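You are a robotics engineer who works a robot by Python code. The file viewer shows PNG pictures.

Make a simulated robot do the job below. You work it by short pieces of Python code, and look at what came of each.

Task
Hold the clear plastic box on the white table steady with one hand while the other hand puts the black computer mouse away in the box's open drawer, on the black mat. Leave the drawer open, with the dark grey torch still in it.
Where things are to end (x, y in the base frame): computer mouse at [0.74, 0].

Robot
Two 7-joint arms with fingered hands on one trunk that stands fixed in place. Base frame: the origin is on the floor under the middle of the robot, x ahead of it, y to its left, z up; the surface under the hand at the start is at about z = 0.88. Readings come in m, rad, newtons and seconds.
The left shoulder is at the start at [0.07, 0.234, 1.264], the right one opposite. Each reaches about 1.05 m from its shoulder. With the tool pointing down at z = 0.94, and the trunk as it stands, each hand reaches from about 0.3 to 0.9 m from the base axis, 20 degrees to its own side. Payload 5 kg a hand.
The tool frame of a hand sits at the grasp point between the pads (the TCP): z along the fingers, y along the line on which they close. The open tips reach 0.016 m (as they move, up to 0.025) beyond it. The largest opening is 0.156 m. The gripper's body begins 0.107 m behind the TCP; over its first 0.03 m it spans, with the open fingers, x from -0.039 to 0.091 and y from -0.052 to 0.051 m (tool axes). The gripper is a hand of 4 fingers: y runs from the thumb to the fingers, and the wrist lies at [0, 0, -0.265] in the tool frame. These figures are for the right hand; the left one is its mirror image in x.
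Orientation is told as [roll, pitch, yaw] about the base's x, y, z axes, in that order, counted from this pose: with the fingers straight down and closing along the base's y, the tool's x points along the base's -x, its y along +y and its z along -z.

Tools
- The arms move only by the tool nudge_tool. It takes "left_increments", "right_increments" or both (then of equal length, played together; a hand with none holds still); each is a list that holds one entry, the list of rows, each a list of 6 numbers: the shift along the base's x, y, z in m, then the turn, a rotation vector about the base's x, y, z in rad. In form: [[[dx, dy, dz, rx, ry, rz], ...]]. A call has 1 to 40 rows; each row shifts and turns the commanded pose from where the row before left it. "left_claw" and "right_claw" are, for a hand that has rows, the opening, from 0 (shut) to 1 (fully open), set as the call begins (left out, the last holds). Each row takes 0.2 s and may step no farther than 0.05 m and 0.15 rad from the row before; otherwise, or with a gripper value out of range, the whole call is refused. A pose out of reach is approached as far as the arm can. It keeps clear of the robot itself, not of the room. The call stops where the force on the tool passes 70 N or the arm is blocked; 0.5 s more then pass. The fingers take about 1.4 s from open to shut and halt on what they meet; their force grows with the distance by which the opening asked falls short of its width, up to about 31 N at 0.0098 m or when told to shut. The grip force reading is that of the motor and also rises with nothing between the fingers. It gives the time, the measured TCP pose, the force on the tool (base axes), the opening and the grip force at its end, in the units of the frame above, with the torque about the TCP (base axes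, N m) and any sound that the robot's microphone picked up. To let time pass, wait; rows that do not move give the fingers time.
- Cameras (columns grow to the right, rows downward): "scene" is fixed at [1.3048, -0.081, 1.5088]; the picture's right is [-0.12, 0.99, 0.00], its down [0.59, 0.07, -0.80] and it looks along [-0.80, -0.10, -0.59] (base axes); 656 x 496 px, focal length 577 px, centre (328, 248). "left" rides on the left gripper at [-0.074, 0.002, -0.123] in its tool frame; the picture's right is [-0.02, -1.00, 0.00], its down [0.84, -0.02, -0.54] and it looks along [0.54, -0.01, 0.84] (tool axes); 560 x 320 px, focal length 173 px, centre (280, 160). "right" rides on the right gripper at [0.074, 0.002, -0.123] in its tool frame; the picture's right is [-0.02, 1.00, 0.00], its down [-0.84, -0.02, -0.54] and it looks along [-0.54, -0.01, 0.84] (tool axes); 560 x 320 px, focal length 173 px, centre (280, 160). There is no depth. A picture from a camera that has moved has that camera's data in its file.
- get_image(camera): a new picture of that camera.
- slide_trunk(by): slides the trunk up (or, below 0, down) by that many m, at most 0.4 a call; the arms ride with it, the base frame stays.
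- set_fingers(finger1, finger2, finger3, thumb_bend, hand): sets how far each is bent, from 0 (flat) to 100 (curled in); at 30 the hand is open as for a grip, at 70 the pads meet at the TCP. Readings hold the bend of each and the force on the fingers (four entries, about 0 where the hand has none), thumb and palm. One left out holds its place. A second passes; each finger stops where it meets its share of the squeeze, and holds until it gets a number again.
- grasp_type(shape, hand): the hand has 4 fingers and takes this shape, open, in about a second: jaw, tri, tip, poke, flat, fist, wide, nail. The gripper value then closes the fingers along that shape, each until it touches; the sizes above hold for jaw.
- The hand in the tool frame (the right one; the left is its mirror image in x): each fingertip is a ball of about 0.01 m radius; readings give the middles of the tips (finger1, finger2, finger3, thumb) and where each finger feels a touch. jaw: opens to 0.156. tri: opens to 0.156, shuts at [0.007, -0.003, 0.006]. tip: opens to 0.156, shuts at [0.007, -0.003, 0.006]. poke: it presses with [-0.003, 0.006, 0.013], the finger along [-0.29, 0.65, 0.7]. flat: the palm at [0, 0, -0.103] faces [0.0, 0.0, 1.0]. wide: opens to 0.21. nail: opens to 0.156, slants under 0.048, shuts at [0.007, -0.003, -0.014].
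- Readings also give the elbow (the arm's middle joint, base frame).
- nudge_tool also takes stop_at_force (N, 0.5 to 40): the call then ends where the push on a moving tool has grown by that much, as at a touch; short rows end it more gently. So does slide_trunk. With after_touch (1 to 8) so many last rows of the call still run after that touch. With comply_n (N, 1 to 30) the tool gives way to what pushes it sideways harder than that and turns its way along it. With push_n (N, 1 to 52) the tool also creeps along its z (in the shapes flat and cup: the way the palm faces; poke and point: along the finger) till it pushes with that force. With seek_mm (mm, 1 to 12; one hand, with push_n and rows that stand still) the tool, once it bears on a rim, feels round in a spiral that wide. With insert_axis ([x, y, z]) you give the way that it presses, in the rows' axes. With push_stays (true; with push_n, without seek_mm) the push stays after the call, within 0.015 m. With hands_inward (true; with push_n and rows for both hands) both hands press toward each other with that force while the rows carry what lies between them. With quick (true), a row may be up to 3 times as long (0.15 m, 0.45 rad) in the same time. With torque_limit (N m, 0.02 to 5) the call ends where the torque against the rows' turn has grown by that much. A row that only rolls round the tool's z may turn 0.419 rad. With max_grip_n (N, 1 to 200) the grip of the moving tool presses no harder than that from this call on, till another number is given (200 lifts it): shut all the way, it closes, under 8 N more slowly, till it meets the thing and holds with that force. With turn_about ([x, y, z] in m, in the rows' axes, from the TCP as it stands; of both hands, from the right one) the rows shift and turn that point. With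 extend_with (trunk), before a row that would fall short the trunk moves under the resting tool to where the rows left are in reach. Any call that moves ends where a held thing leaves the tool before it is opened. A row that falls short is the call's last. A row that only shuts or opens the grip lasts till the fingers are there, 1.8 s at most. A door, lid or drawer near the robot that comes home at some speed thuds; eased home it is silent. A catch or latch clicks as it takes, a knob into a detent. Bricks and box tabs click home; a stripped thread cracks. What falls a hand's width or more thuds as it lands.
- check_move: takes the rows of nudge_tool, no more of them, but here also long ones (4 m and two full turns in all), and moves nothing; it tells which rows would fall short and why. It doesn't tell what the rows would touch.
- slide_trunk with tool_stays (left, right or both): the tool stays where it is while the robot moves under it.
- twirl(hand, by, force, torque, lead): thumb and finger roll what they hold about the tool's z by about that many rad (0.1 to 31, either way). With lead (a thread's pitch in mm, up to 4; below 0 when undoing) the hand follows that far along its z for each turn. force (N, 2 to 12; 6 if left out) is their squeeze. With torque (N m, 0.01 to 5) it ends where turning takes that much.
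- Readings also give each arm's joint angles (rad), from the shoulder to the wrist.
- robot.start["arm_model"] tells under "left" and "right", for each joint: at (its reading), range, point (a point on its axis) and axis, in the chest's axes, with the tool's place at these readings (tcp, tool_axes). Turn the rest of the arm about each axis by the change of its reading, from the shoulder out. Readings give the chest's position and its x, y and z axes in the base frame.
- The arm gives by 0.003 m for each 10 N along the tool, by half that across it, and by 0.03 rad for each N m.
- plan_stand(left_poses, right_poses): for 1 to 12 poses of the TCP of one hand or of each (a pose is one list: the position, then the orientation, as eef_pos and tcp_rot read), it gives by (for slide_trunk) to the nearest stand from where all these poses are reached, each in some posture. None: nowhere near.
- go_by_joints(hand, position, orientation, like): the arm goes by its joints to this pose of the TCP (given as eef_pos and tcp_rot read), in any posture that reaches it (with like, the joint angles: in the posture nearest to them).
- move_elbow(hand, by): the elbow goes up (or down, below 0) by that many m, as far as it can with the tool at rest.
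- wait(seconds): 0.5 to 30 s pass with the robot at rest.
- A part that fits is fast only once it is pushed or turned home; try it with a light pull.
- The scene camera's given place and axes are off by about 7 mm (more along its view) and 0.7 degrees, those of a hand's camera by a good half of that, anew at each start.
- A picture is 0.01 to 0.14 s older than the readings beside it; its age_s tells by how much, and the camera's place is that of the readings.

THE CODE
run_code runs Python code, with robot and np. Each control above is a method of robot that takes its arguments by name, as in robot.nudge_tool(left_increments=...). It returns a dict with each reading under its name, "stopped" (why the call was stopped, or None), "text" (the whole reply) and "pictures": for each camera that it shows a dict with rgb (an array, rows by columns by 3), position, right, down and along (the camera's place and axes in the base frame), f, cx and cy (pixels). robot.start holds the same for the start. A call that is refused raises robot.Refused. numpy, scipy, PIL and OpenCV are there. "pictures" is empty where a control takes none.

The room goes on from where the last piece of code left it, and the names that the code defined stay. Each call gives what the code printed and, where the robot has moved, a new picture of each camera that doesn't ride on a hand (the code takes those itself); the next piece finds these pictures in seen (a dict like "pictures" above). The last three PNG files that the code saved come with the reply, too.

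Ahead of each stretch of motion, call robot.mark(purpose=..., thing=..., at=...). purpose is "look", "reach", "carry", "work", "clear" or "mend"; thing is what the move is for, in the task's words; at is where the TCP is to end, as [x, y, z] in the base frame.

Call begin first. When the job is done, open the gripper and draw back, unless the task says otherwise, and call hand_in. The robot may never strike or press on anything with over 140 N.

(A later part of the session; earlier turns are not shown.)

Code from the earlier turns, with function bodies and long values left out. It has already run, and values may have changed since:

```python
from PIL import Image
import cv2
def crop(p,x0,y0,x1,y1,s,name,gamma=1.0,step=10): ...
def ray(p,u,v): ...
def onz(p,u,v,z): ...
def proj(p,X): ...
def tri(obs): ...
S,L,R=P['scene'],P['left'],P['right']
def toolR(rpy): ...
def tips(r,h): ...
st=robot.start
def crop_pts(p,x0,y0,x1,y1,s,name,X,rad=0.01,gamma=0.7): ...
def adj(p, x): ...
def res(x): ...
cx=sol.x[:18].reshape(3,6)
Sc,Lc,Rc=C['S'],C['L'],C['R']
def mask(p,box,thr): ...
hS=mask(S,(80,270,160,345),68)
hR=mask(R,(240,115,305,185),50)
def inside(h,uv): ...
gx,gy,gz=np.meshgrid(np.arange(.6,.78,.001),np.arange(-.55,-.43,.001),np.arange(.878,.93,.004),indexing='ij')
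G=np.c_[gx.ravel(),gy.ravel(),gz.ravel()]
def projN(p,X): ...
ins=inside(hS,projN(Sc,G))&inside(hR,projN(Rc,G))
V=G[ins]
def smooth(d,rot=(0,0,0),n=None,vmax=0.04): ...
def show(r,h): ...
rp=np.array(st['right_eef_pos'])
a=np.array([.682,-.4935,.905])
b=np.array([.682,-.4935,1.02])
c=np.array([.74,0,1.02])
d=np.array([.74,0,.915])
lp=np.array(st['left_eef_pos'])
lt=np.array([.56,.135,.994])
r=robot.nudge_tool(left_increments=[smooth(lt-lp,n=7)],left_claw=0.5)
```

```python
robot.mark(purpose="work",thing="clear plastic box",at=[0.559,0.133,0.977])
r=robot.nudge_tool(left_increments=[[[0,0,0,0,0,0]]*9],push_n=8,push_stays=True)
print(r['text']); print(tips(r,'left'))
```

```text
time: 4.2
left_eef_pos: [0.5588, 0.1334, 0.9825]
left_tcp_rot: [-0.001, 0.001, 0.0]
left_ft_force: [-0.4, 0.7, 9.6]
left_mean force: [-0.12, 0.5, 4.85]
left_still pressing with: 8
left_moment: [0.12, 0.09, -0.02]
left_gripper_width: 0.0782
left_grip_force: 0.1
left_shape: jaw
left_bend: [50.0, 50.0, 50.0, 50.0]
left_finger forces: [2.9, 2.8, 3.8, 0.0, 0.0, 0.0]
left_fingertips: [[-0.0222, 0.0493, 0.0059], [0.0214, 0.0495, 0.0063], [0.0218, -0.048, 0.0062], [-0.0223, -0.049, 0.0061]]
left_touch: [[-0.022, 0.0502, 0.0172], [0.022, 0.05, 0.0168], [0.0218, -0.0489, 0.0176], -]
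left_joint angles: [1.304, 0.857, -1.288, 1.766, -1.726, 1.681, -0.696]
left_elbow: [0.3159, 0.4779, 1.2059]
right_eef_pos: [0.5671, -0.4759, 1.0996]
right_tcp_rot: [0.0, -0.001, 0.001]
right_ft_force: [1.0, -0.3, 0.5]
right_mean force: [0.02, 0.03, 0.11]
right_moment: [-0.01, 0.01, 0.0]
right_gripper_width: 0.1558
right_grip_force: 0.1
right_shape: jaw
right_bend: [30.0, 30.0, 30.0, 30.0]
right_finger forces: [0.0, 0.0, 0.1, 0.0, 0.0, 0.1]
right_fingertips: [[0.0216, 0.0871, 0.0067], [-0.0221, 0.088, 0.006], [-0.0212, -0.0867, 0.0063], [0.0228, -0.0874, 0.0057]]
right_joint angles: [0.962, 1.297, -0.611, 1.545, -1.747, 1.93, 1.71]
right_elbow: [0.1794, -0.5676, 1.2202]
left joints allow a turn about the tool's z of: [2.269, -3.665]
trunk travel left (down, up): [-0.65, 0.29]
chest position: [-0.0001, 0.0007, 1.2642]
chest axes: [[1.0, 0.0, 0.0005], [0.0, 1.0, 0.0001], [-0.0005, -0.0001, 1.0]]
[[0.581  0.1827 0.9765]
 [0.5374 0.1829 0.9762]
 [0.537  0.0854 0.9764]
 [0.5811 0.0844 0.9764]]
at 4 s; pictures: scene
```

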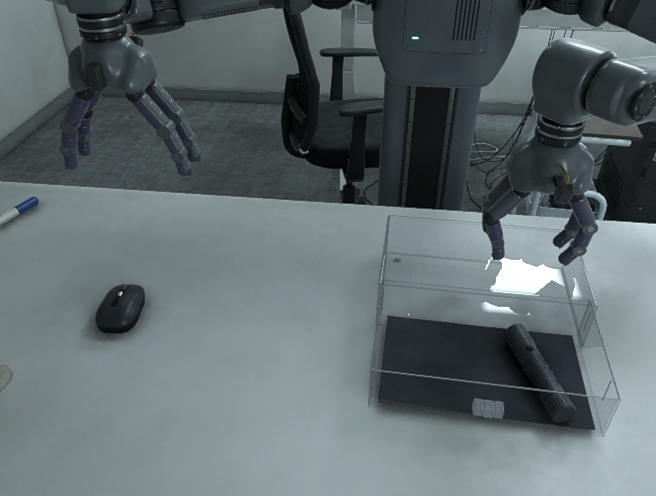

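```python
robot.mark(purpose="reach",thing="black computer mouse",at=[0.682,-0.4935,0.901])
rp=np.array(r['right_eef_pos'])
r=robot.nudge_tool(right_increments=[smooth(np.array([.682,-.4935,.96])-rp,(0,0,.088),n=8)],right_claw=0.58)
show(r,'right'); print(r['left_ft_force'],r['left_eef_pos'],r.get('left_still pressing with'))
R2=robot.get_image(camera='right')['pictures']['right']; R2c=adj(R2,cx[2])
crop_pts(R2c,150,40,410,260,5,'a.png',[np.array([.682,-.4935,.9])],rad=.003,gamma=.7)
```

```text
t 6.3 stopped None
  right eef_pos [0.6819, -0.4918, 0.9612]
  right tcp_rot [-0.001, -0.002, 0.084]
  right ft_force [-0.2, 0.4, -0.1]
  right moment [0.0, -0.04, 0.01]
  right gripper_width 0.0891
  right grip_force 0.0
  right finger forces [0.1, 0.0, 0.0, 0.0, 0.0, 0.0]
  right fingertips [[0.0219, 0.0545, 0.0061], [-0.0211, 0.0536, 0.0057], [-0.0223, -0.0532, 0.0057], [0.0228, -0.0537, 0.006]]
  right elbow [0.2628, -0.5163, 1.1725]
[0.0, 1.2, 7.9] [0.5588, 0.1338, 0.9826] 8
at 6 s; pictures: scene, a.png
```

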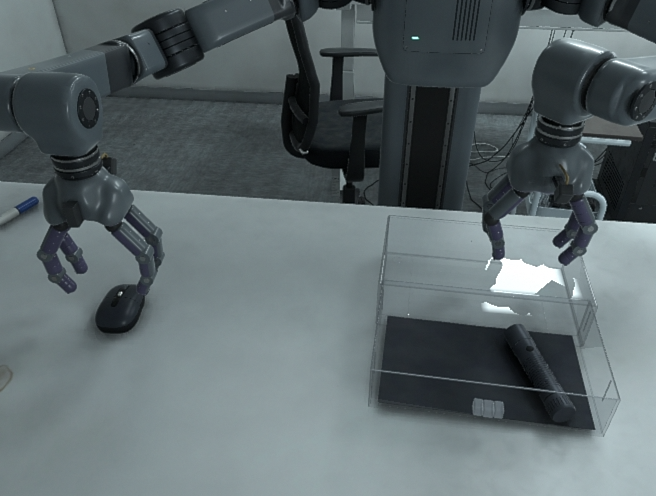

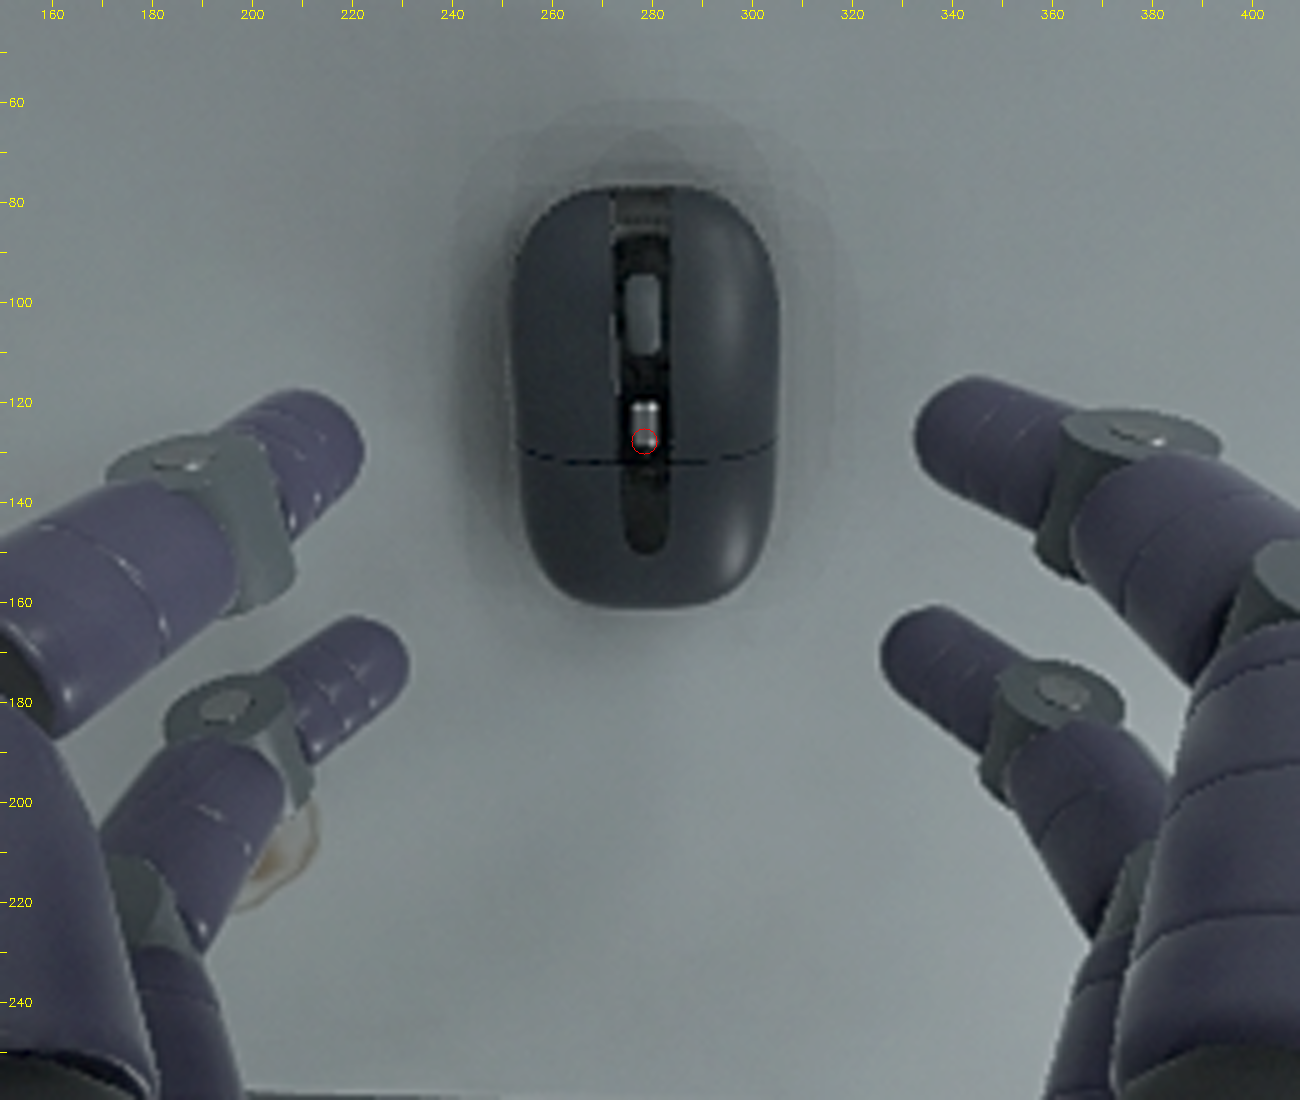

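```python
print(tri([(Sc,119.7,293),(Rc,271,152),(R2c,278.3,124.5)]))
print(tri([(Rc,271,152),(R2c,278.3,124.5)]))
print(tri([(Sc,113,305.8),(Rc,272.3,164),(R2c,278.6,150.3)]))
print('wheel',tri([(Rc,270,142.5),(R2c,278,102)]))
print('front',tri([(Rc,270,128.3),(R2c,278,76.5)]))
for z in (.885,.89,.895,.9):
    print(z,[onz(R2c,u,v,z)[:2] for u,v in [(278,76.5),(251.5,105),(305.5,105),(252.7,130),(305,130)]], onz(Sc,112,332.7,z)[:2])
# table height from the stain seen in two views
crop(R2,170,180,240,240,10,'a.png',.8,5); crop(R,205,180,250,220,12,'b.png',.8,5); crop(S,0,350,40,400,12,'c.png',.8,5)
```

```text
(array([ 0.6719, -0.4932,  0.9137]), [array([-0.6,  0.1]), array([-0.1,  0.2]), array([ 1. , -0.6])])
(array([ 0.6757, -0.4937,  0.9062]), [array([-0.1, -0.1]), array([0.3, 0.2])])
(array([ 0.7018, -0.4912,  0.9144]), [array([-0.9,  0.1]), array([0.2, 0.2]), array([ 0.8, -0.9])])
wheel (array([ 0.651 , -0.495 ,  0.9104]), [array([-0.4, -0.1]), array([0.8, 0.3])])
front (array([ 0.6316, -0.4958,  0.8831]), [array([-0.6, -0.1]), array([1.2, 0.4])])
0.885 [array([ 0.6311, -0.4971]), array([ 0.6625, -0.5255]), array([ 0.6585, -0.464 ]), array([ 0.693 , -0.5247]), array([ 0.6889, -0.4602])] [ 0.729  -0.4864]
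0.89 [array([ 0.6305, -0.4971]), array([ 0.6611, -0.5248]), array([ 0.6572, -0.4649]), array([ 0.6908, -0.5241]), array([ 0.6868, -0.4612])] [ 0.7336 -0.4831]
0.895 [array([ 0.6299, -0.4971]), array([ 0.6597, -0.5241]), array([ 0.6559, -0.4657]), array([ 0.6887, -0.5234]), array([ 0.6848, -0.4621])] [ 0.7382 -0.4799]
0.9 [array([ 0.6292, -0.4971]), array([ 0.6582, -0.5234]), array([ 0.6546, -0.4666]), array([ 0.6865, -0.5227]), array([ 0.6827, -0.463 ])] [ 0.7429 -0.4767]
at 6 s; pictures: a.png, b.png, c.png
```

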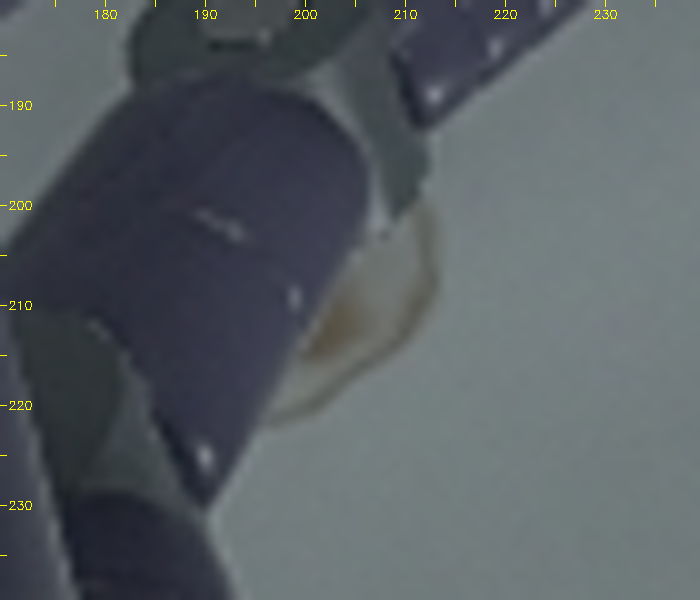

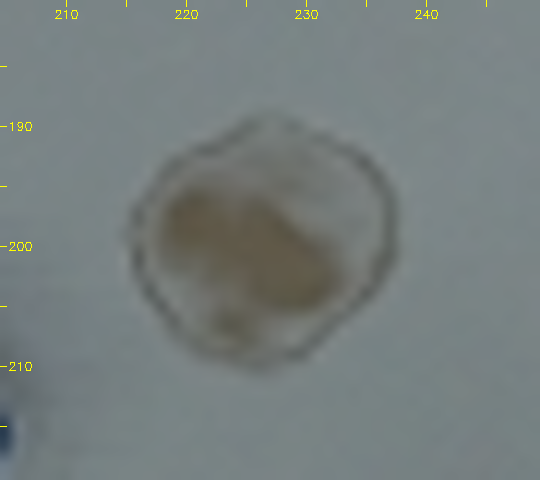

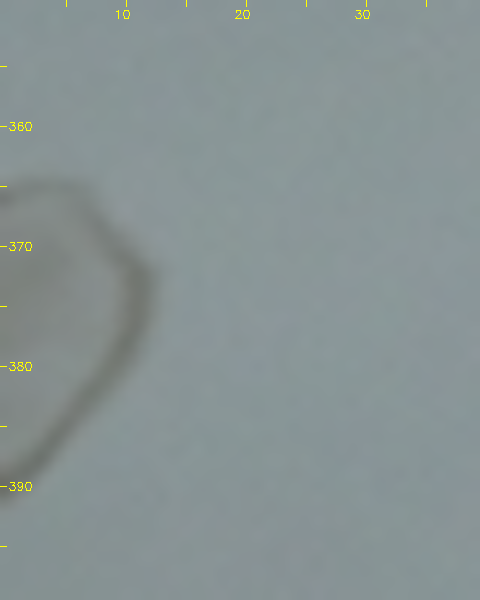

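```python
print('table',tri([(Sc,4,365),(Rc,227.3,189.3)]))
rp=np.array(r['right_eef_pos'])
r=robot.nudge_tool(right_increments=[smooth(np.array([.682,-.493,.900])-rp,n=6)])
show(r,'right')
if r['stopped'] is None and abs(r['right_ft_force'][2])<3:
    r=robot.nudge_tool(right_increments=[[[0,0,0,0,0,0]]],right_claw=0.0,max_grip_n=12)
    print(r['text'])
R3=robot.get_image(camera='right')['pictures']['right']
crop(R3,130,20,430,280,4,'a.png',.7)
```

```text
table (array([ 0.8041, -0.6165,  0.8791]), [array([0.3, 0.1]), array([-0.1,  0.1])])
t 7.8 stopped None
  right eef_pos [0.6823, -0.4955, 0.9008]
  right tcp_rot [-0.001, 0.0, 0.084]
  right ft_force [0.0, -0.2, -0.3]
  right moment [0.0, 0.01, 0.01]
  right gripper_width 0.0892
  right grip_force 0.1
  right finger forces [0.1, 0.1, 0.1, 0.0, 0.0, 0.0]
  right fingertips [[0.0219, 0.0545, 0.0061], [-0.0211, 0.0536, 0.0057], [-0.0223, -0.0532, 0.0057], [0.0228, -0.0537, 0.006]]
  right elbow [0.2591, -0.5119, 1.1538]
time: 9.8
left_eef_pos: [0.5596, 0.1341, 0.9827]
left_tcp_rot: [-0.001, 0.002, 0.0]
left_ft_force: [0.1, 1.0, 8.1]
left_mean force: [0.05, 0.17, 8.59]
left_still pressing with: 8
left_moment: [0.03, 0.1, 0.03]
left_gripper_width: 0.0782
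left_grip_force: 0.0
left_shape: jaw
left_bend: [50.0, 50.0, 50.0, 50.0]
left_finger forces: [1.6, 2.9, 3.9, 0.0, 0.0, 0.0]
left_fingertips: [[-0.0219, 0.0487, 0.0059], [0.0224, 0.0485, 0.0057], [0.0221, -0.0488, 0.0061], [-0.0223, -0.049, 0.0061]]
left_touch: [[-0.022, 0.0501, 0.0171], [0.0218, 0.0499, 0.0173], [0.0214, -0.0494, 0.0173], -]
left_joint angles: [1.304, 0.859, -1.288, 1.766, -1.724, 1.681, -0.696]
left_elbow: [0.3159, 0.4779, 1.2059]
right_eef_pos: [0.6824, -0.4953, 0.9009]
right_tcp_rot: [-0.001, 0.0, 0.084]
right_ft_force: [-0.1, -0.3, 0.7]
right_mean force: [-0.13, 0.19, -0.08]
right_moment: [-0.02, -0.02, -0.01]
right_gripper_width: 0.0539
right_grip_force: 12.0
right_shape: jaw
right_bend: [56.0, 56.0, 56.0, 57.0]
right_finger forces: [10.7, 10.6, 10.6, 0.0, 10.2, 0.1]
right_fingertips: [[0.0218, 0.0364, 0.0062], [-0.0226, 0.0377, 0.0064], [-0.0223, -0.0373, 0.0055], [0.0225, -0.0347, 0.0062]]
right_touch: [[0.0225, 0.031, 0.0045], [-0.0211, 0.0306, 0.0058], [-0.021, -0.0307, 0.0051], [0.0207, -0.0276, 0.0044]]
right_joint angles: [0.932, 0.976, -0.759, 1.08, -1.993, 1.627, 1.436]
right_elbow: [0.2591, -0.5119, 1.1538]
right joints allow a turn about the tool's z of: [1.571, -4.363]
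trunk travel left (down, up): [-0.65, 0.29]
chest position: [0.0001, 0.0005, 1.2642]
chest axes: [[1.0, 0.0, 0.0004], [0.0, 1.0, 0.0003], [-0.0004, -0.0003, 1.0]]
at 10 s; pictures: scene, a.png
```

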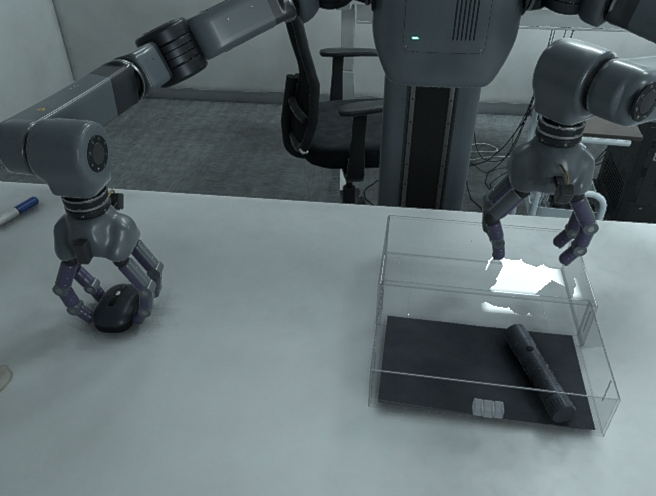

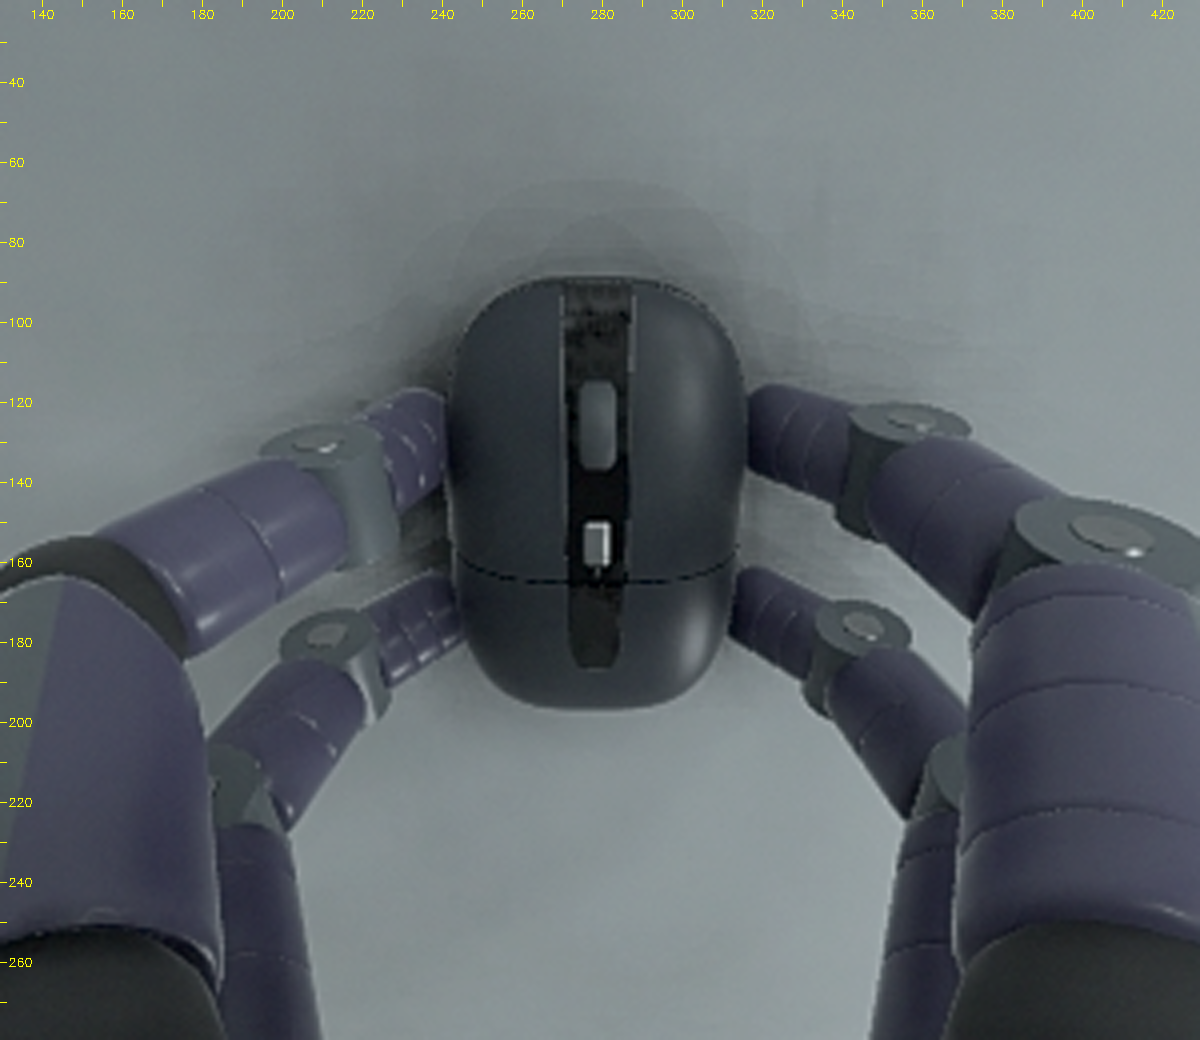

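```python
def tool_cam(x):
    p={'position':np.array([.074,.002,-.123]),'right':None}
    return p
def on_toolx(pc,rr,u,v,xt):
    Rm=toolR(rr[1]); o,d=ray(pc,u,v); o=Rm.T@(o-np.array(rr[0])); d=Rm.T@d
    return o+d*(xt-o[0])/d[0]
R3c=adj(R3,cx[2])
po3=(r['right_eef_pos'],r['right_tcp_rot']); po2=([0.6819,-0.4918,0.9612],[-0.001,-0.002,0.084])
print('held: DIP',on_toolx(R3c,po3,357,125,.033),on_toolx(R3c,po3,371,126,.033),' PIP',on_toolx(R3c,po3,408,153,.034))
print('open .089: DIP',on_toolx(R2c,po2,377,126.5,.033),on_toolx(R2c,po2,393.5,128,.033))
crop(R3,280,90,560,320,4,'a.png',.7); crop(R2,280,90,560,320,4,'b.png',.7); crop(seen['scene'],30,190,190,350,6,'c.png',.7)
```

```text
held: DIP [ 0.033   0.0524 -0.0116] [ 0.033   0.0609 -0.0138]  PIP [ 0.034   0.0619 -0.0507]
open .089: DIP [ 0.033  0.062 -0.02 ] [ 0.033   0.0708 -0.0229]
at 10 s; pictures: a.png, b.png, c.png
```

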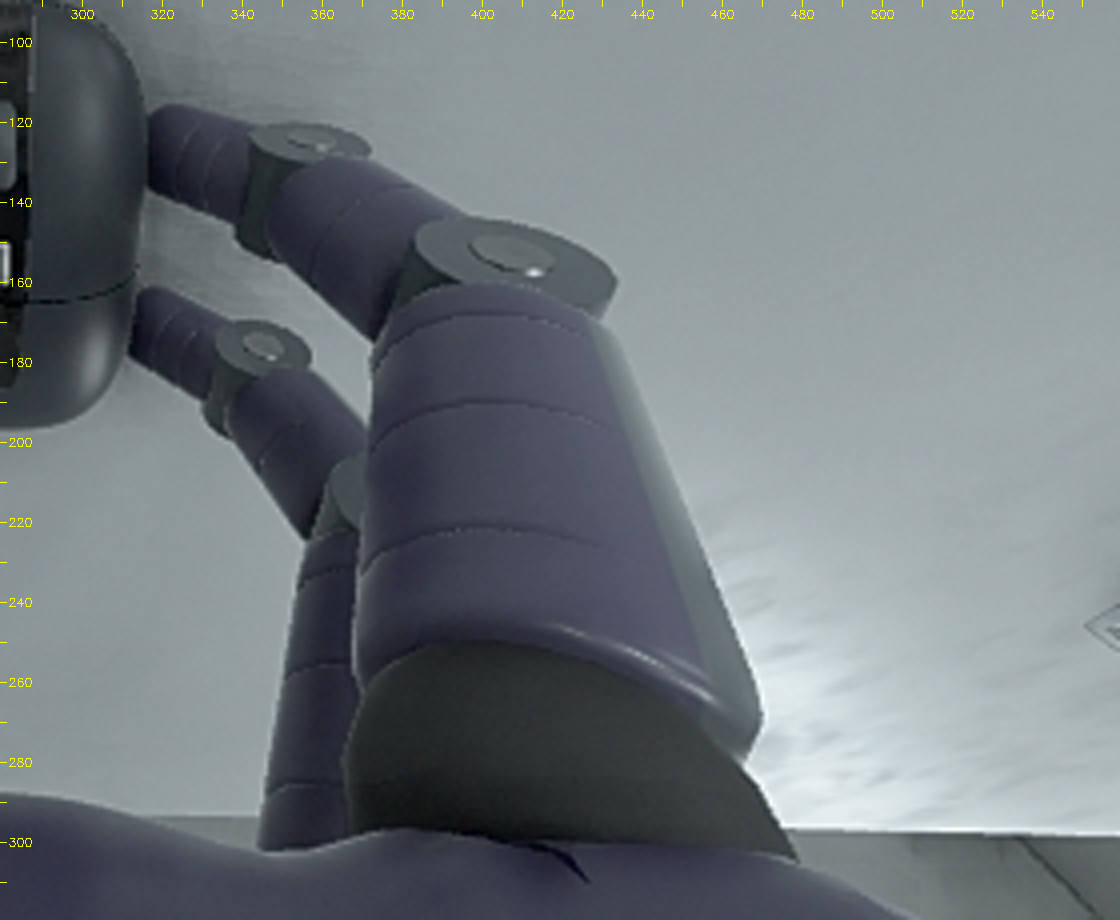

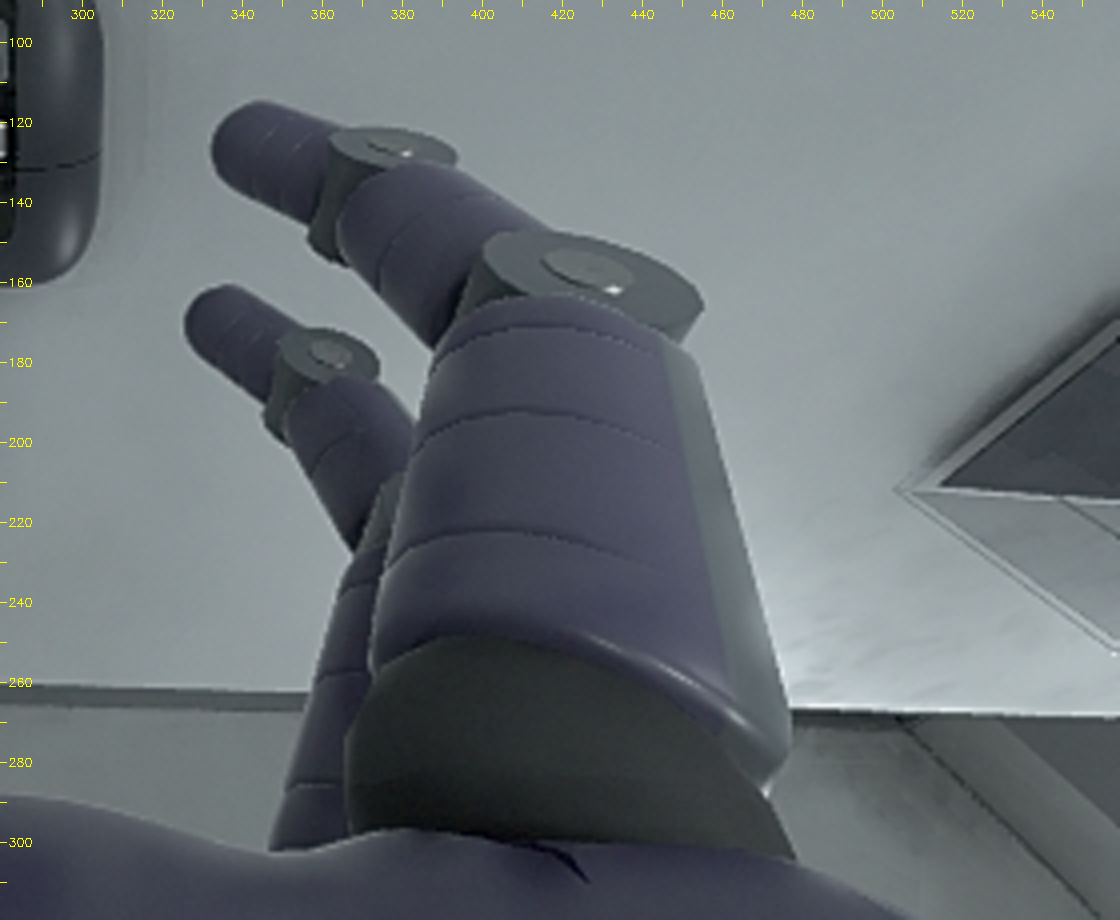

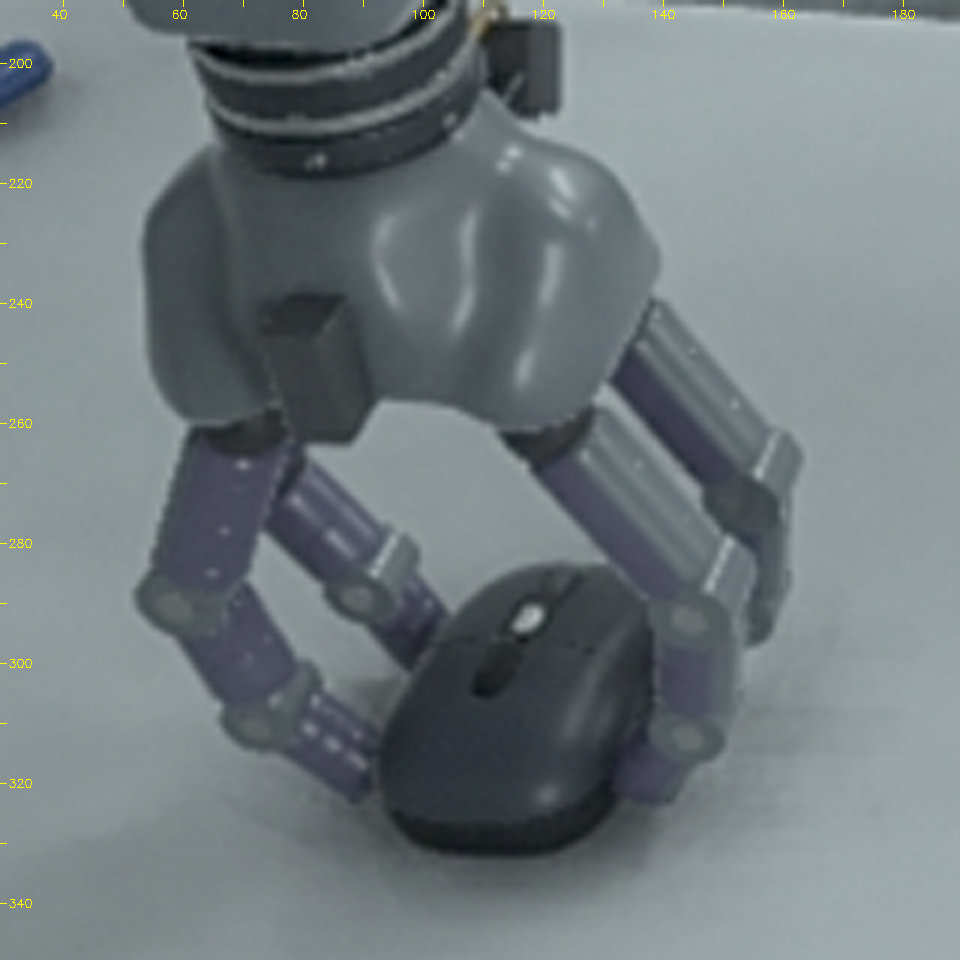

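```python
def bez(ctrl,rot,n):
    ctrl=np.array(ctrl,float); from math import comb
    t=np.linspace(0,1,400)[:,None]; k=len(ctrl)-1
    B=sum(comb(k,i)*t**i*(1-t)**(k-i)*ctrl[i] for i in range(k+1))
    Ls=np.r_[0,np.cumsum(np.linalg.norm(np.diff(B,axis=0),axis=1))]
    u=np.linspace(0,1,2001); v=np.minimum(1,np.minimum(u,1-u)/.25); v=np.sin(v*np.pi/2); s=np.cumsum(v); s=(s-s[0])/(s[-1]-s[0])
    s=np.interp(np.linspace(0,1,n+1),u,s)
    Q=np.c_[[np.interp(s*Ls[-1],Ls,B[:,j]) for j in range(3)]].T
    rows=np.c_[np.diff(Q,axis=0),np.diff(s)[:,None]*np.array(rot)]
    return Q,[list(map(float,x)) for x in rows]
p0=np.array(r['right_eef_pos']); p1=np.array([.74,.004,1.005])
Q,rows=bez([p0,p0+[0,0,.11],[.70,-.40,1.06],[.74,-.03,1.06],p1],(0,0,-.035-.084),18)
print(Q, np.linalg.norm(np.diff(Q,axis=0),axis=1).max())
ck=robot.check_move(right_increments=[rows])['text']; print(ck)
assert ck.startswith('every row')
robot.mark(purpose="carry",thing="black computer mouse",at=[0.74,0.003,0.912])
r=robot.nudge_tool(right_increments=[rows])
print(r['text'])
R4=robot.get_image(camera='right')['pictures']['right']; R4c=adj(R4,cx[2])
crop(R4,100,0,500,300,3,'a.png',.7)
```

```text
[[ 0.6824 -0.4953  0.9009]
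 [ 0.6824 -0.4952  0.9077]
 [ 0.6828 -0.4929  0.9271]
 [ 0.6845 -0.4827  0.9551]
 [ 0.6879 -0.4592  0.9828]
 [ 0.6925 -0.4264  1.0034]
 [ 0.6973 -0.3901  1.0175]
 [ 0.702  -0.3525  1.0272]
 [ 0.7067 -0.3142  1.034 ]
 [ 0.7114 -0.2755  1.0386]
 [ 0.7159 -0.2367  1.0413]
 [ 0.7203 -0.1977  1.0423]
 [ 0.7246 -0.1588  1.0418]
 [ 0.7287 -0.1199  1.0396]
 [ 0.7327 -0.0812  1.0354]
 [ 0.7362 -0.0454  1.0287]
 [ 0.7387 -0.017   1.0199]
 [ 0.7399 -0.0004  1.0101]
 [ 0.74    0.004   1.005 ]] 0.03919897751828221
every row is in reach
right fingertips at the last pose, as now bent (base frame): [[0.719, 0.042, 0.998], [0.763, 0.042, 0.998], [0.76, -0.033, 0.998], [0.716, -0.03, 0.998]]
time: 13.8
left_eef_pos: [0.5597, 0.1337, 0.9829]
left_tcp_rot: [0.003, -0.001, 0.0]
left_ft_force: [0.7, 0.3, 9.0]
left_still pressing with: 8
left_moment: [0.19, 0.05, -0.02]
left_gripper_width: 0.0781
left_grip_force: 0.2
left_shape: jaw
left_bend: [50.0, 50.0, 50.0, 50.0]
left_finger forces: [2.9, 3.1, 2.8, 0.1, 0.0, 0.0]
left_fingertips: [[-0.0219, 0.049, 0.0064], [0.022, 0.0483, 0.0067], [0.0229, -0.0484, 0.0067], [-0.0223, -0.049, 0.0061]]
left_touch: [[-0.0229, 0.0496, 0.0178], [0.0221, 0.0501, 0.0175], [0.0209, -0.0502, 0.0174], -]
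left_joint angles: [1.304, 0.857, -1.29, 1.766, -1.73, 1.681, -0.695]
left_elbow: [0.316, 0.4786, 1.2055]
right_eef_pos: [0.7373, 0.0004, 1.0051]
right_tcp_rot: [-0.002, 0.0, -0.027]
right_ft_force: [0.9, 0.3, -0.1]
right_moment: [0.01, 0.0, -0.01]
right_gripper_width: 0.0539
right_grip_force: 12.1
right_shape: jaw
right_bend: [56.0, 56.0, 56.0, 57.0]
right_finger forces: [10.6, 10.5, 10.7, 0.1, 10.4, 0.0]
right_fingertips: [[0.0218, 0.0364, 0.0062], [-0.0219, 0.0368, 0.0063], [-0.0223, -0.0373, 0.0055], [0.0225, -0.0347, 0.0062]]
right_touch: [[0.0227, 0.0308, 0.0057], [-0.0211, 0.031, 0.0064], [-0.0213, -0.0312, 0.0047], [0.0208, -0.0279, 0.0049]]
right_joint angles: [1.332, 0.164, -1.037, 0.878, -2.079, 1.78, 2.192]
right_elbow: [0.4174, -0.2599, 1.1994]
right joints allow a turn about the tool's z of: [0.873, -5.236]
trunk travel left (down, up): [-0.65, 0.29]
chest position: [0.0001, -0.0009, 1.2648]
chest axes: [[1.0, 0.0, 0.0004], [0.0, 1.0, 0.0004], [-0.0004, -0.0004, 1.0]]
at 14 s; pictures: scene, a.png
```

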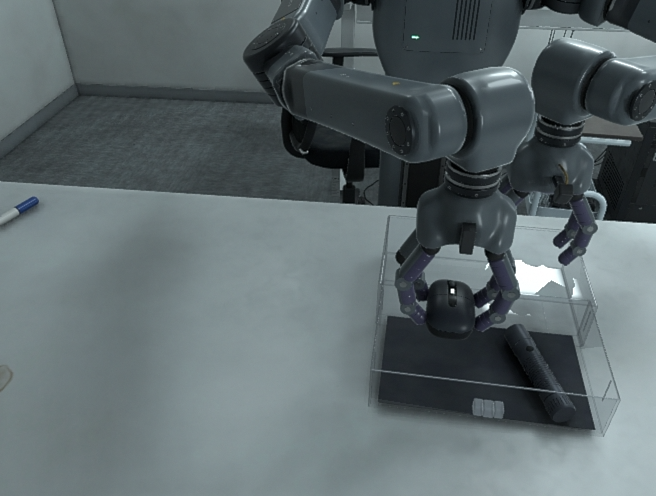

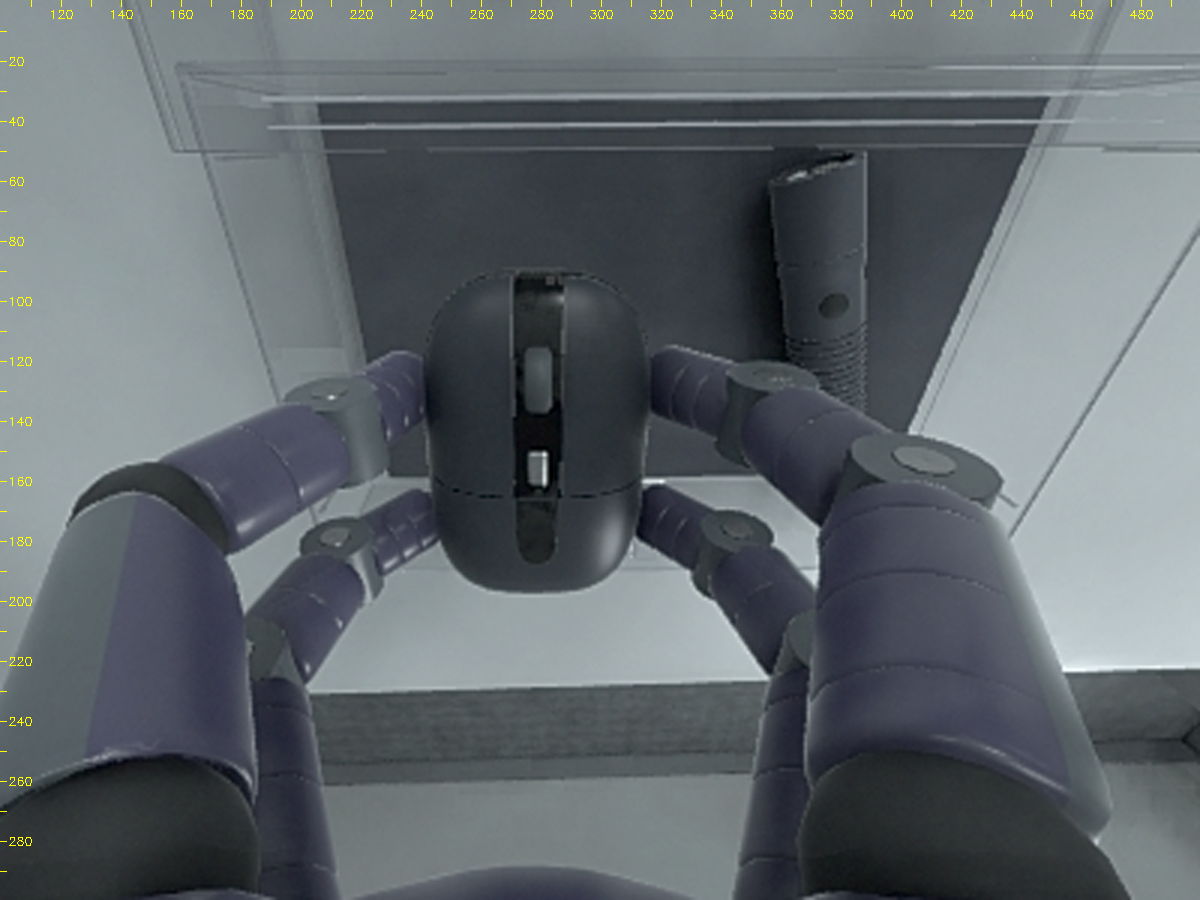

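```python
print('housing front right top',tri([(Sc,379,284),(R4c,157,50)]), onz(R4c,157,50,.965))
print('housing front edge',onz(R4c,280,49.3,.965))
print('right wall top',onz(R4c,167,52,.96),onz(R4c,192,130,.96),onz(R4c,205,172,.96))
print('front wall top',onz(R4c,280,189,.96))
print('mat RR',tri([(Sc,387.3,315.3),(Lc,425.5,98.3),(R4c,205,33.5)]))
print('mat RL',tri([(Sc,571.6,335.3),(Lc,270.5,87.5),(R4c,449,31.5)]))
print('mat FR',tri([(Sc,378,401.5),(R4c,229.5,158.3)]))
print('torch btn',tri([(Sc,529.2,348),(Lc,325.5,43.5),(R4c,377.3,101)]), 'torch edge',onz(R4c,357,65,.905),onz(R4c,362,120,.905))
```

```text
housing front right top (array([ 0.6598, -0.0918,  0.9628]), [array([0.1, 0.1]), array([-0.3, -0.1])]) [ 0.6599 -0.0904  0.965 ]
housing front edge [0.6637 0.0071 0.965 ]
right wall top [ 0.6615 -0.0857  0.96  ] [ 0.7302 -0.0871  0.96  ] [ 0.7844 -0.0888  0.96  ]
front wall top [0.8161 0.0004 0.96  ]
mat RR (array([ 0.6452, -0.076 ,  0.8889]), [array([0.2, 0. ]), array([-0.1, -0.1]), array([-0.5, -0.2])])
mat RL (array([0.6552, 0.1972, 0.8886]), [array([0. , 0.1]), array([ 0.1, -0.2]), array([ 0.4, -0.5])])
mat FR (array([ 0.8106, -0.0816,  0.888 ]), [array([-0.1, -0. ]), array([0.1, 0. ])])
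torch btn (array([0.7196, 0.1204, 0.919 ]), [array([0.1, 0.2]), array([ 0.5, -0.5]), array([ 0.6, -0.8])]) torch edge [0.6828 0.0941 0.905 ] [0.7484 0.1135 0.905 ]
at 14 s; pictures: none, as the robot has not moved
```

```python
r=robot.nudge_tool(right_increments=[smooth([.002,.003,-.087],n=7)])
show(r,'right')
if r['stopped'] is None and np.linalg.norm(r['right_ft_force'])<3.5:
    r=robot.nudge_tool(right_increments=[[[0,0,-.003,0,0,0]]*5],stop_at_force=2.5)
    print(r['text'])
R5=robot.get_image(camera='right')['pictures']['right']
crop(R5,60,0,500,300,3,'a.png',.7)
```

```text
t 15.7 stopped None
  right eef_pos [0.7403, 0.0068, 0.9163]
  right tcp_rot [-0.003, 0.001, -0.026]
  right ft_force [0.0, -1.0, 0.6]
  right moment [-0.01, -0.05, -0.02]
  right gripper_width 0.0539
  right grip_force 11.4
  right finger forces [10.7, 10.5, 10.8, 0.1, 10.4, 0.1]
  right fingertips [[0.0218, 0.0364, 0.0062], [-0.0219, 0.0368, 0.0063], [-0.0223, -0.0373, 0.0055], [0.0225, -0.0347, 0.0062]]
  right elbow [0.4046, -0.2547, 1.1659]
time: 17.1
left_eef_pos: [0.5596, 0.1342, 0.9829]
left_tcp_rot: [0.001, -0.001, -0.001]
left_ft_force: [0.3, 0.5, 8.4]
left_still pressing with: 8
left_moment: [0.11, 0.07, 0.02]
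left_gripper_width: 0.0776
left_grip_force: 0.0
left_shape: jaw
left_bend: [50.0, 50.0, 50.0, 50.0]
left_finger forces: [3.2, 2.4, 2.7, 0.0, 0.0, 0.1]
left_fingertips: [[-0.022, 0.0488, 0.0071], [0.022, 0.0482, 0.0055], [0.0222, -0.0481, 0.0071], [-0.0223, -0.049, 0.0061]]
left_touch: [[-0.0212, 0.0502, 0.0178], [0.0227, 0.0489, 0.0186], [0.0225, -0.0496, 0.0167], -]
left_joint angles: [1.302, 0.859, -1.29, 1.768, -1.73, 1.677, -0.695]
left_elbow: [0.316, 0.4786, 1.2055]
right_eef_pos: [0.7404, 0.007, 0.9108]
right_tcp_rot: [0.0, -0.001, -0.028]
right_ft_force: [-0.2, 0.1, 0.3]
right_moment: [0.0, -0.02, -0.01]
right_gripper_width: 0.0541
right_grip_force: 12.3
right_shape: jaw
right_bend: [56.0, 56.0, 56.0, 56.0]
right_finger forces: [11.2, 11.1, 11.4, 0.0, 10.7, 0.0]
right_fingertips: [[0.0218, 0.0364, 0.0062], [-0.0219, 0.0368, 0.0063], [-0.0223, -0.0373, 0.0055], [0.0225, -0.0347, 0.0062]]
right_touch: [[0.0221, 0.0307, 0.0054], [-0.0213, 0.0304, 0.0053], [-0.0209, -0.031, 0.0042], [0.0209, -0.028, 0.0035]]
right_joint angles: [1.232, 0.141, -1.086, 0.817, -2.11, 1.637, 2.171]
right_elbow: [0.4074, -0.2563, 1.1637]
right joints allow a turn about the tool's z of: [0.873, -5.061]
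trunk travel left (down, up): [-0.651, 0.289]
chest position: [-0.0001, -0.0005, 1.2648]
chest axes: [[1.0, 0.0, 0.0006], [0.0, 1.0, 0.0001], [-0.0006, -0.0001, 1.0]]
stopped in row 4 (right hand): the force on the tool changed by as much as was asked; the commanded pose now lies on the row's line, as far along as the tool got
at 17 s; pictures: scene, a.png
```

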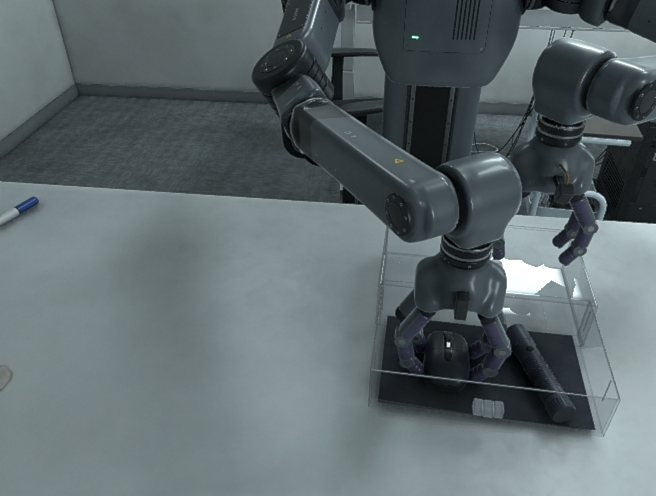

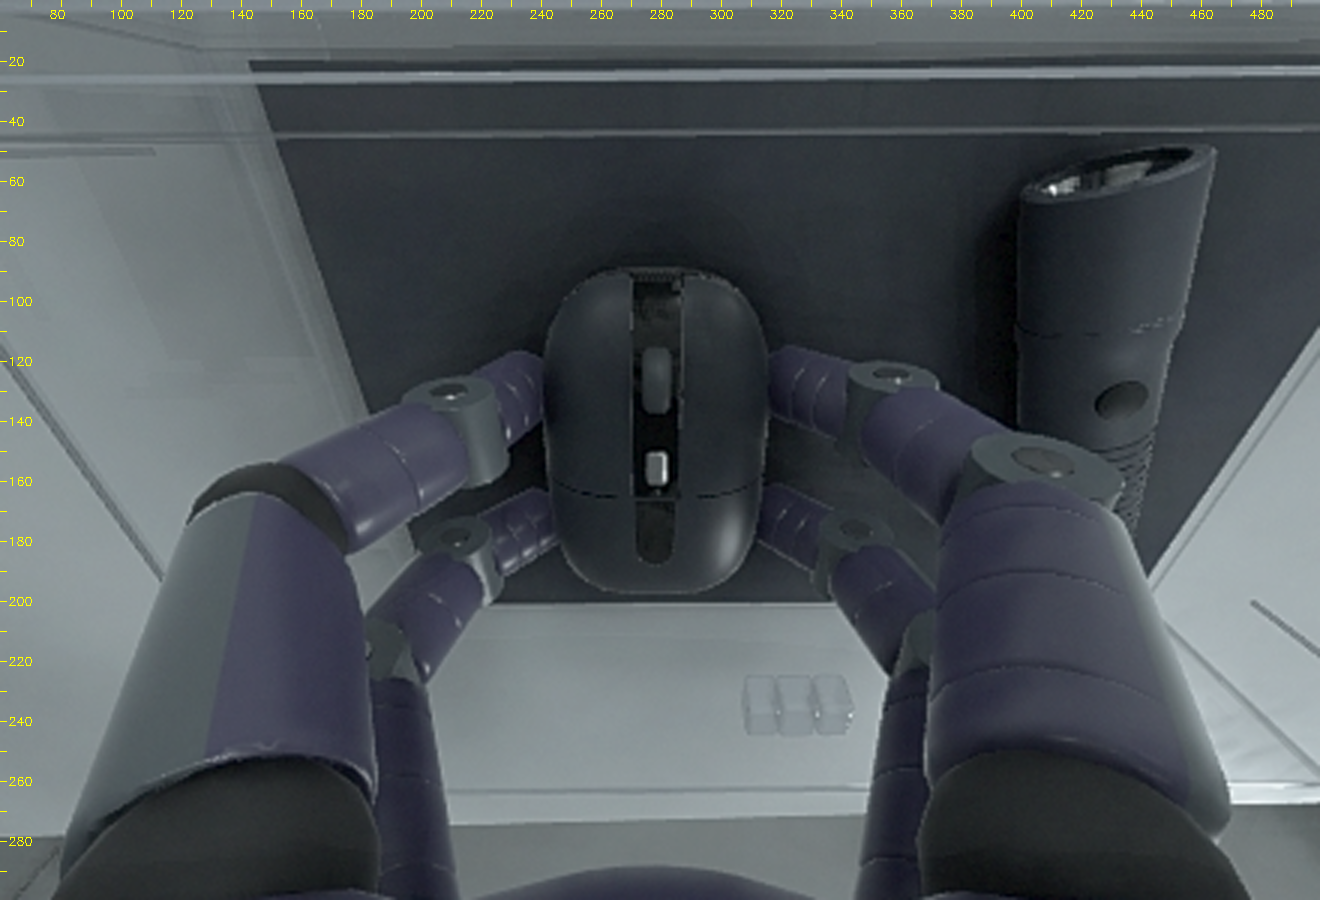

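```python
robot.mark(purpose="clear",thing="black computer mouse",at=[0.68,-0.17,1.09])
r=robot.nudge_tool(right_increments=[[[0,0,0,0,0,0]]],right_claw=0.52)
show(r,'right')
if max(r['right_finger forces'])<1 and r['right_gripper_width']>0.072:
    p0=np.array(r['right_eef_pos'])
    Q,rows=bez([p0,p0+[0,0,.11],p0+[0,0,.17],[.72,-.05,1.09],[.68,-.17,1.09]],(0,0,0),12)
    print(Q)
    r=robot.nudge_tool(right_increments=[rows])
    print(r['text'])
```

```text
t 18.2 stopped None
  right eef_pos [0.7403, 0.007, 0.9108]
  right tcp_rot [-0.002, 0.0, -0.026]
  right ft_force [-0.1, -0.6, -0.3]
  right moment [0.01, 0.02, 0.0]
  right gripper_width 0.0797
  right grip_force 0.0
  right finger forces [0.0, 0.0, 0.0, 0.0, 0.0, 0.0]
  right fingertips [[0.0224, 0.0496, 0.0053], [-0.0216, 0.0491, 0.0059], [-0.0216, -0.0499, 0.0052], [0.0225, -0.0489, 0.0055]]
  right elbow [0.4067, -0.2528, 1.1645]
[[ 0.7403  0.007   0.9108]
 [ 0.7403  0.007   0.9192]
 [ 0.7403  0.0069  0.942 ]
 [ 0.74    0.0061  0.9732]
 [ 0.7389  0.0031  1.0056]
 [ 0.7361 -0.0051  1.0369]
 [ 0.7297 -0.0232  1.0629]
 [ 0.7204 -0.0503  1.0782]
 [ 0.7102 -0.0803  1.0854]
 [ 0.6998 -0.1111  1.0885]
 [ 0.6898 -0.1406  1.0897]
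 [ 0.6826 -0.1621  1.09  ]
 [ 0.68   -0.17    1.09  ]]
time: 21.0
left_eef_pos: [0.5597, 0.1342, 0.9827]
left_tcp_rot: [0.001, 0.001, -0.001]
left_ft_force: [0.2, 0.4, 8.3]
left_still pressing with: 8
left_moment: [0.1, 0.09, 0.0]
left_gripper_width: 0.0778
left_grip_force: 0.1
left_shape: jaw
left_bend: [50.0, 50.0, 50.0, 50.0]
left_finger forces: [2.2, 2.3, 3.6, 0.1, 0.0, 0.0]
left_fingertips: [[-0.0218, 0.0489, 0.0064], [0.0223, 0.049, 0.006], [0.0222, -0.0481, 0.0071], [-0.0223, -0.049, 0.0061]]
left_touch: [[-0.022, 0.0502, 0.0173], [0.022, 0.0499, 0.0176], [0.0225, -0.0496, 0.0168], -]
left_joint angles: [1.299, 0.859, -1.292, 1.766, -1.731, 1.674, -0.696]
left_elbow: [0.3153, 0.4776, 1.2094]
right_eef_pos: [0.68, -0.1717, 1.0872]
right_tcp_rot: [0.0, -0.001, -0.026]
right_ft_force: [0.2, 0.0, 0.2]
right_moment: [0.0, -0.02, -0.02]
right_gripper_width: 0.0799
right_grip_force: 0.1
right_shape: jaw
right_bend: [49.0, 50.0, 49.0, 49.0]
right_finger forces: [0.1, 0.0, 0.0, 0.1, 0.0, 0.0]
right_fingertips: [[0.0224, 0.0496, 0.0053], [-0.0216, 0.0491, 0.0059], [-0.0216, -0.0499, 0.0052], [0.0214, -0.0501, 0.0059]]
right_joint angles: [1.401, 0.663, -1.115, 1.318, -1.798, 1.873, 2.189]
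right_elbow: [0.3649, -0.4281, 1.234]
right joints allow a turn about the tool's z of: [0.873, -5.061]
trunk travel left (down, up): [-0.651, 0.289]
chest position: [-0.0007, -0.0004, 1.2694]
chest axes: [[1.0, 0.0, 0.0005], [0.0, 1.0, 0.0002], [-0.0005, -0.0002, 1.0]]
at 21 s; pictures: scene
```

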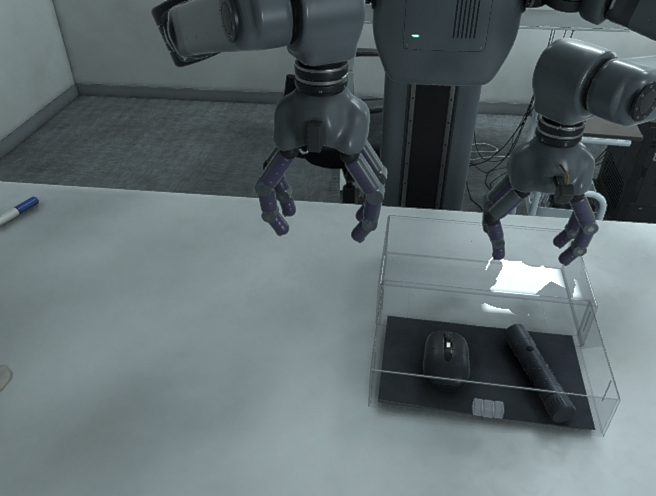

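```python
robot.mark(purpose="clear",thing="clear plastic box",at=[0.53,0.20,1.11])
p0=np.array(r['left_eef_pos'])
Q,rows=bez([p0,p0+[0,0,.07],p0+[0,.01,.10],[.53,.20,1.11]],(0,0,0),7)
r=robot.nudge_tool(left_increments=[rows],left_claw=1.0,right_increments=[smooth([-.06,-.07,.02],n=7)],right_claw=1.0)
show(r,'left'); show(r,'right'); print([l for l in r['text'].split('\n') if 'sound' in l or 'press' in l])
S2=robot.get_image(camera='scene')['pictures']['scene']; S2c=adj(S2,cx[0])
crop(S2,350,195,640,450,4,'a.png',0.7)
dif=np.abs(S2['rgb'].astype(int)-S['rgb'].astype(int)).mean(2)[195:450,350:640]
Image.fromarray(np.clip(dif*5,0,255).astype(np.uint8)).resize((870,765)).save('b.png')
print('mouse button',onz(S2c,448,344.5,.9235),' (it sat 0.010 behind the mouse centre)')
```

```text
t 23.0 stopped None
  left eef_pos [0.5314, 0.1995, 1.1094]
  left tcp_rot [0.001, 0.001, -0.001]
  left ft_force [-0.2, -0.4, -0.2]
  left moment [0.03, 0.0, -0.01]
  left gripper_width 0.1558
  left grip_force 0.1
  left finger forces [0.0, 0.0, 0.0, 0.0, 0.0, 0.0]
  left fingertips [[-0.0224, 0.0885, 0.0073], [0.022, 0.0876, 0.0063], [0.0216, -0.0868, 0.0058], [-0.0225, -0.088, 0.0056]]
  left elbow [0.2777, 0.5151, 1.2513]
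t 23.0 stopped None
  right eef_pos [0.6229, -0.2416, 1.109]
  right tcp_rot [-0.002, 0.0, -0.026]
  right ft_force [0.2, 0.6, -0.4]
  right moment [-0.01, 0.0, -0.02]
  right gripper_width 0.1556
  right grip_force 0.0
  right finger forces [0.0, 0.1, 0.0, 0.0, 0.1, 0.1]
  right fingertips [[0.021, 0.0874, 0.0054], [-0.0218, 0.0879, 0.006], [-0.0219, -0.0869, 0.0063], [0.0219, -0.0871, 0.0063]]
  right elbow [0.3073, -0.4946, 1.2471]
[]
mouse button [0.7304 0.0088 0.9235]  (it sat 0.010 behind the mouse centre)
at 23 s; pictures: scene, a.png, b.png
```

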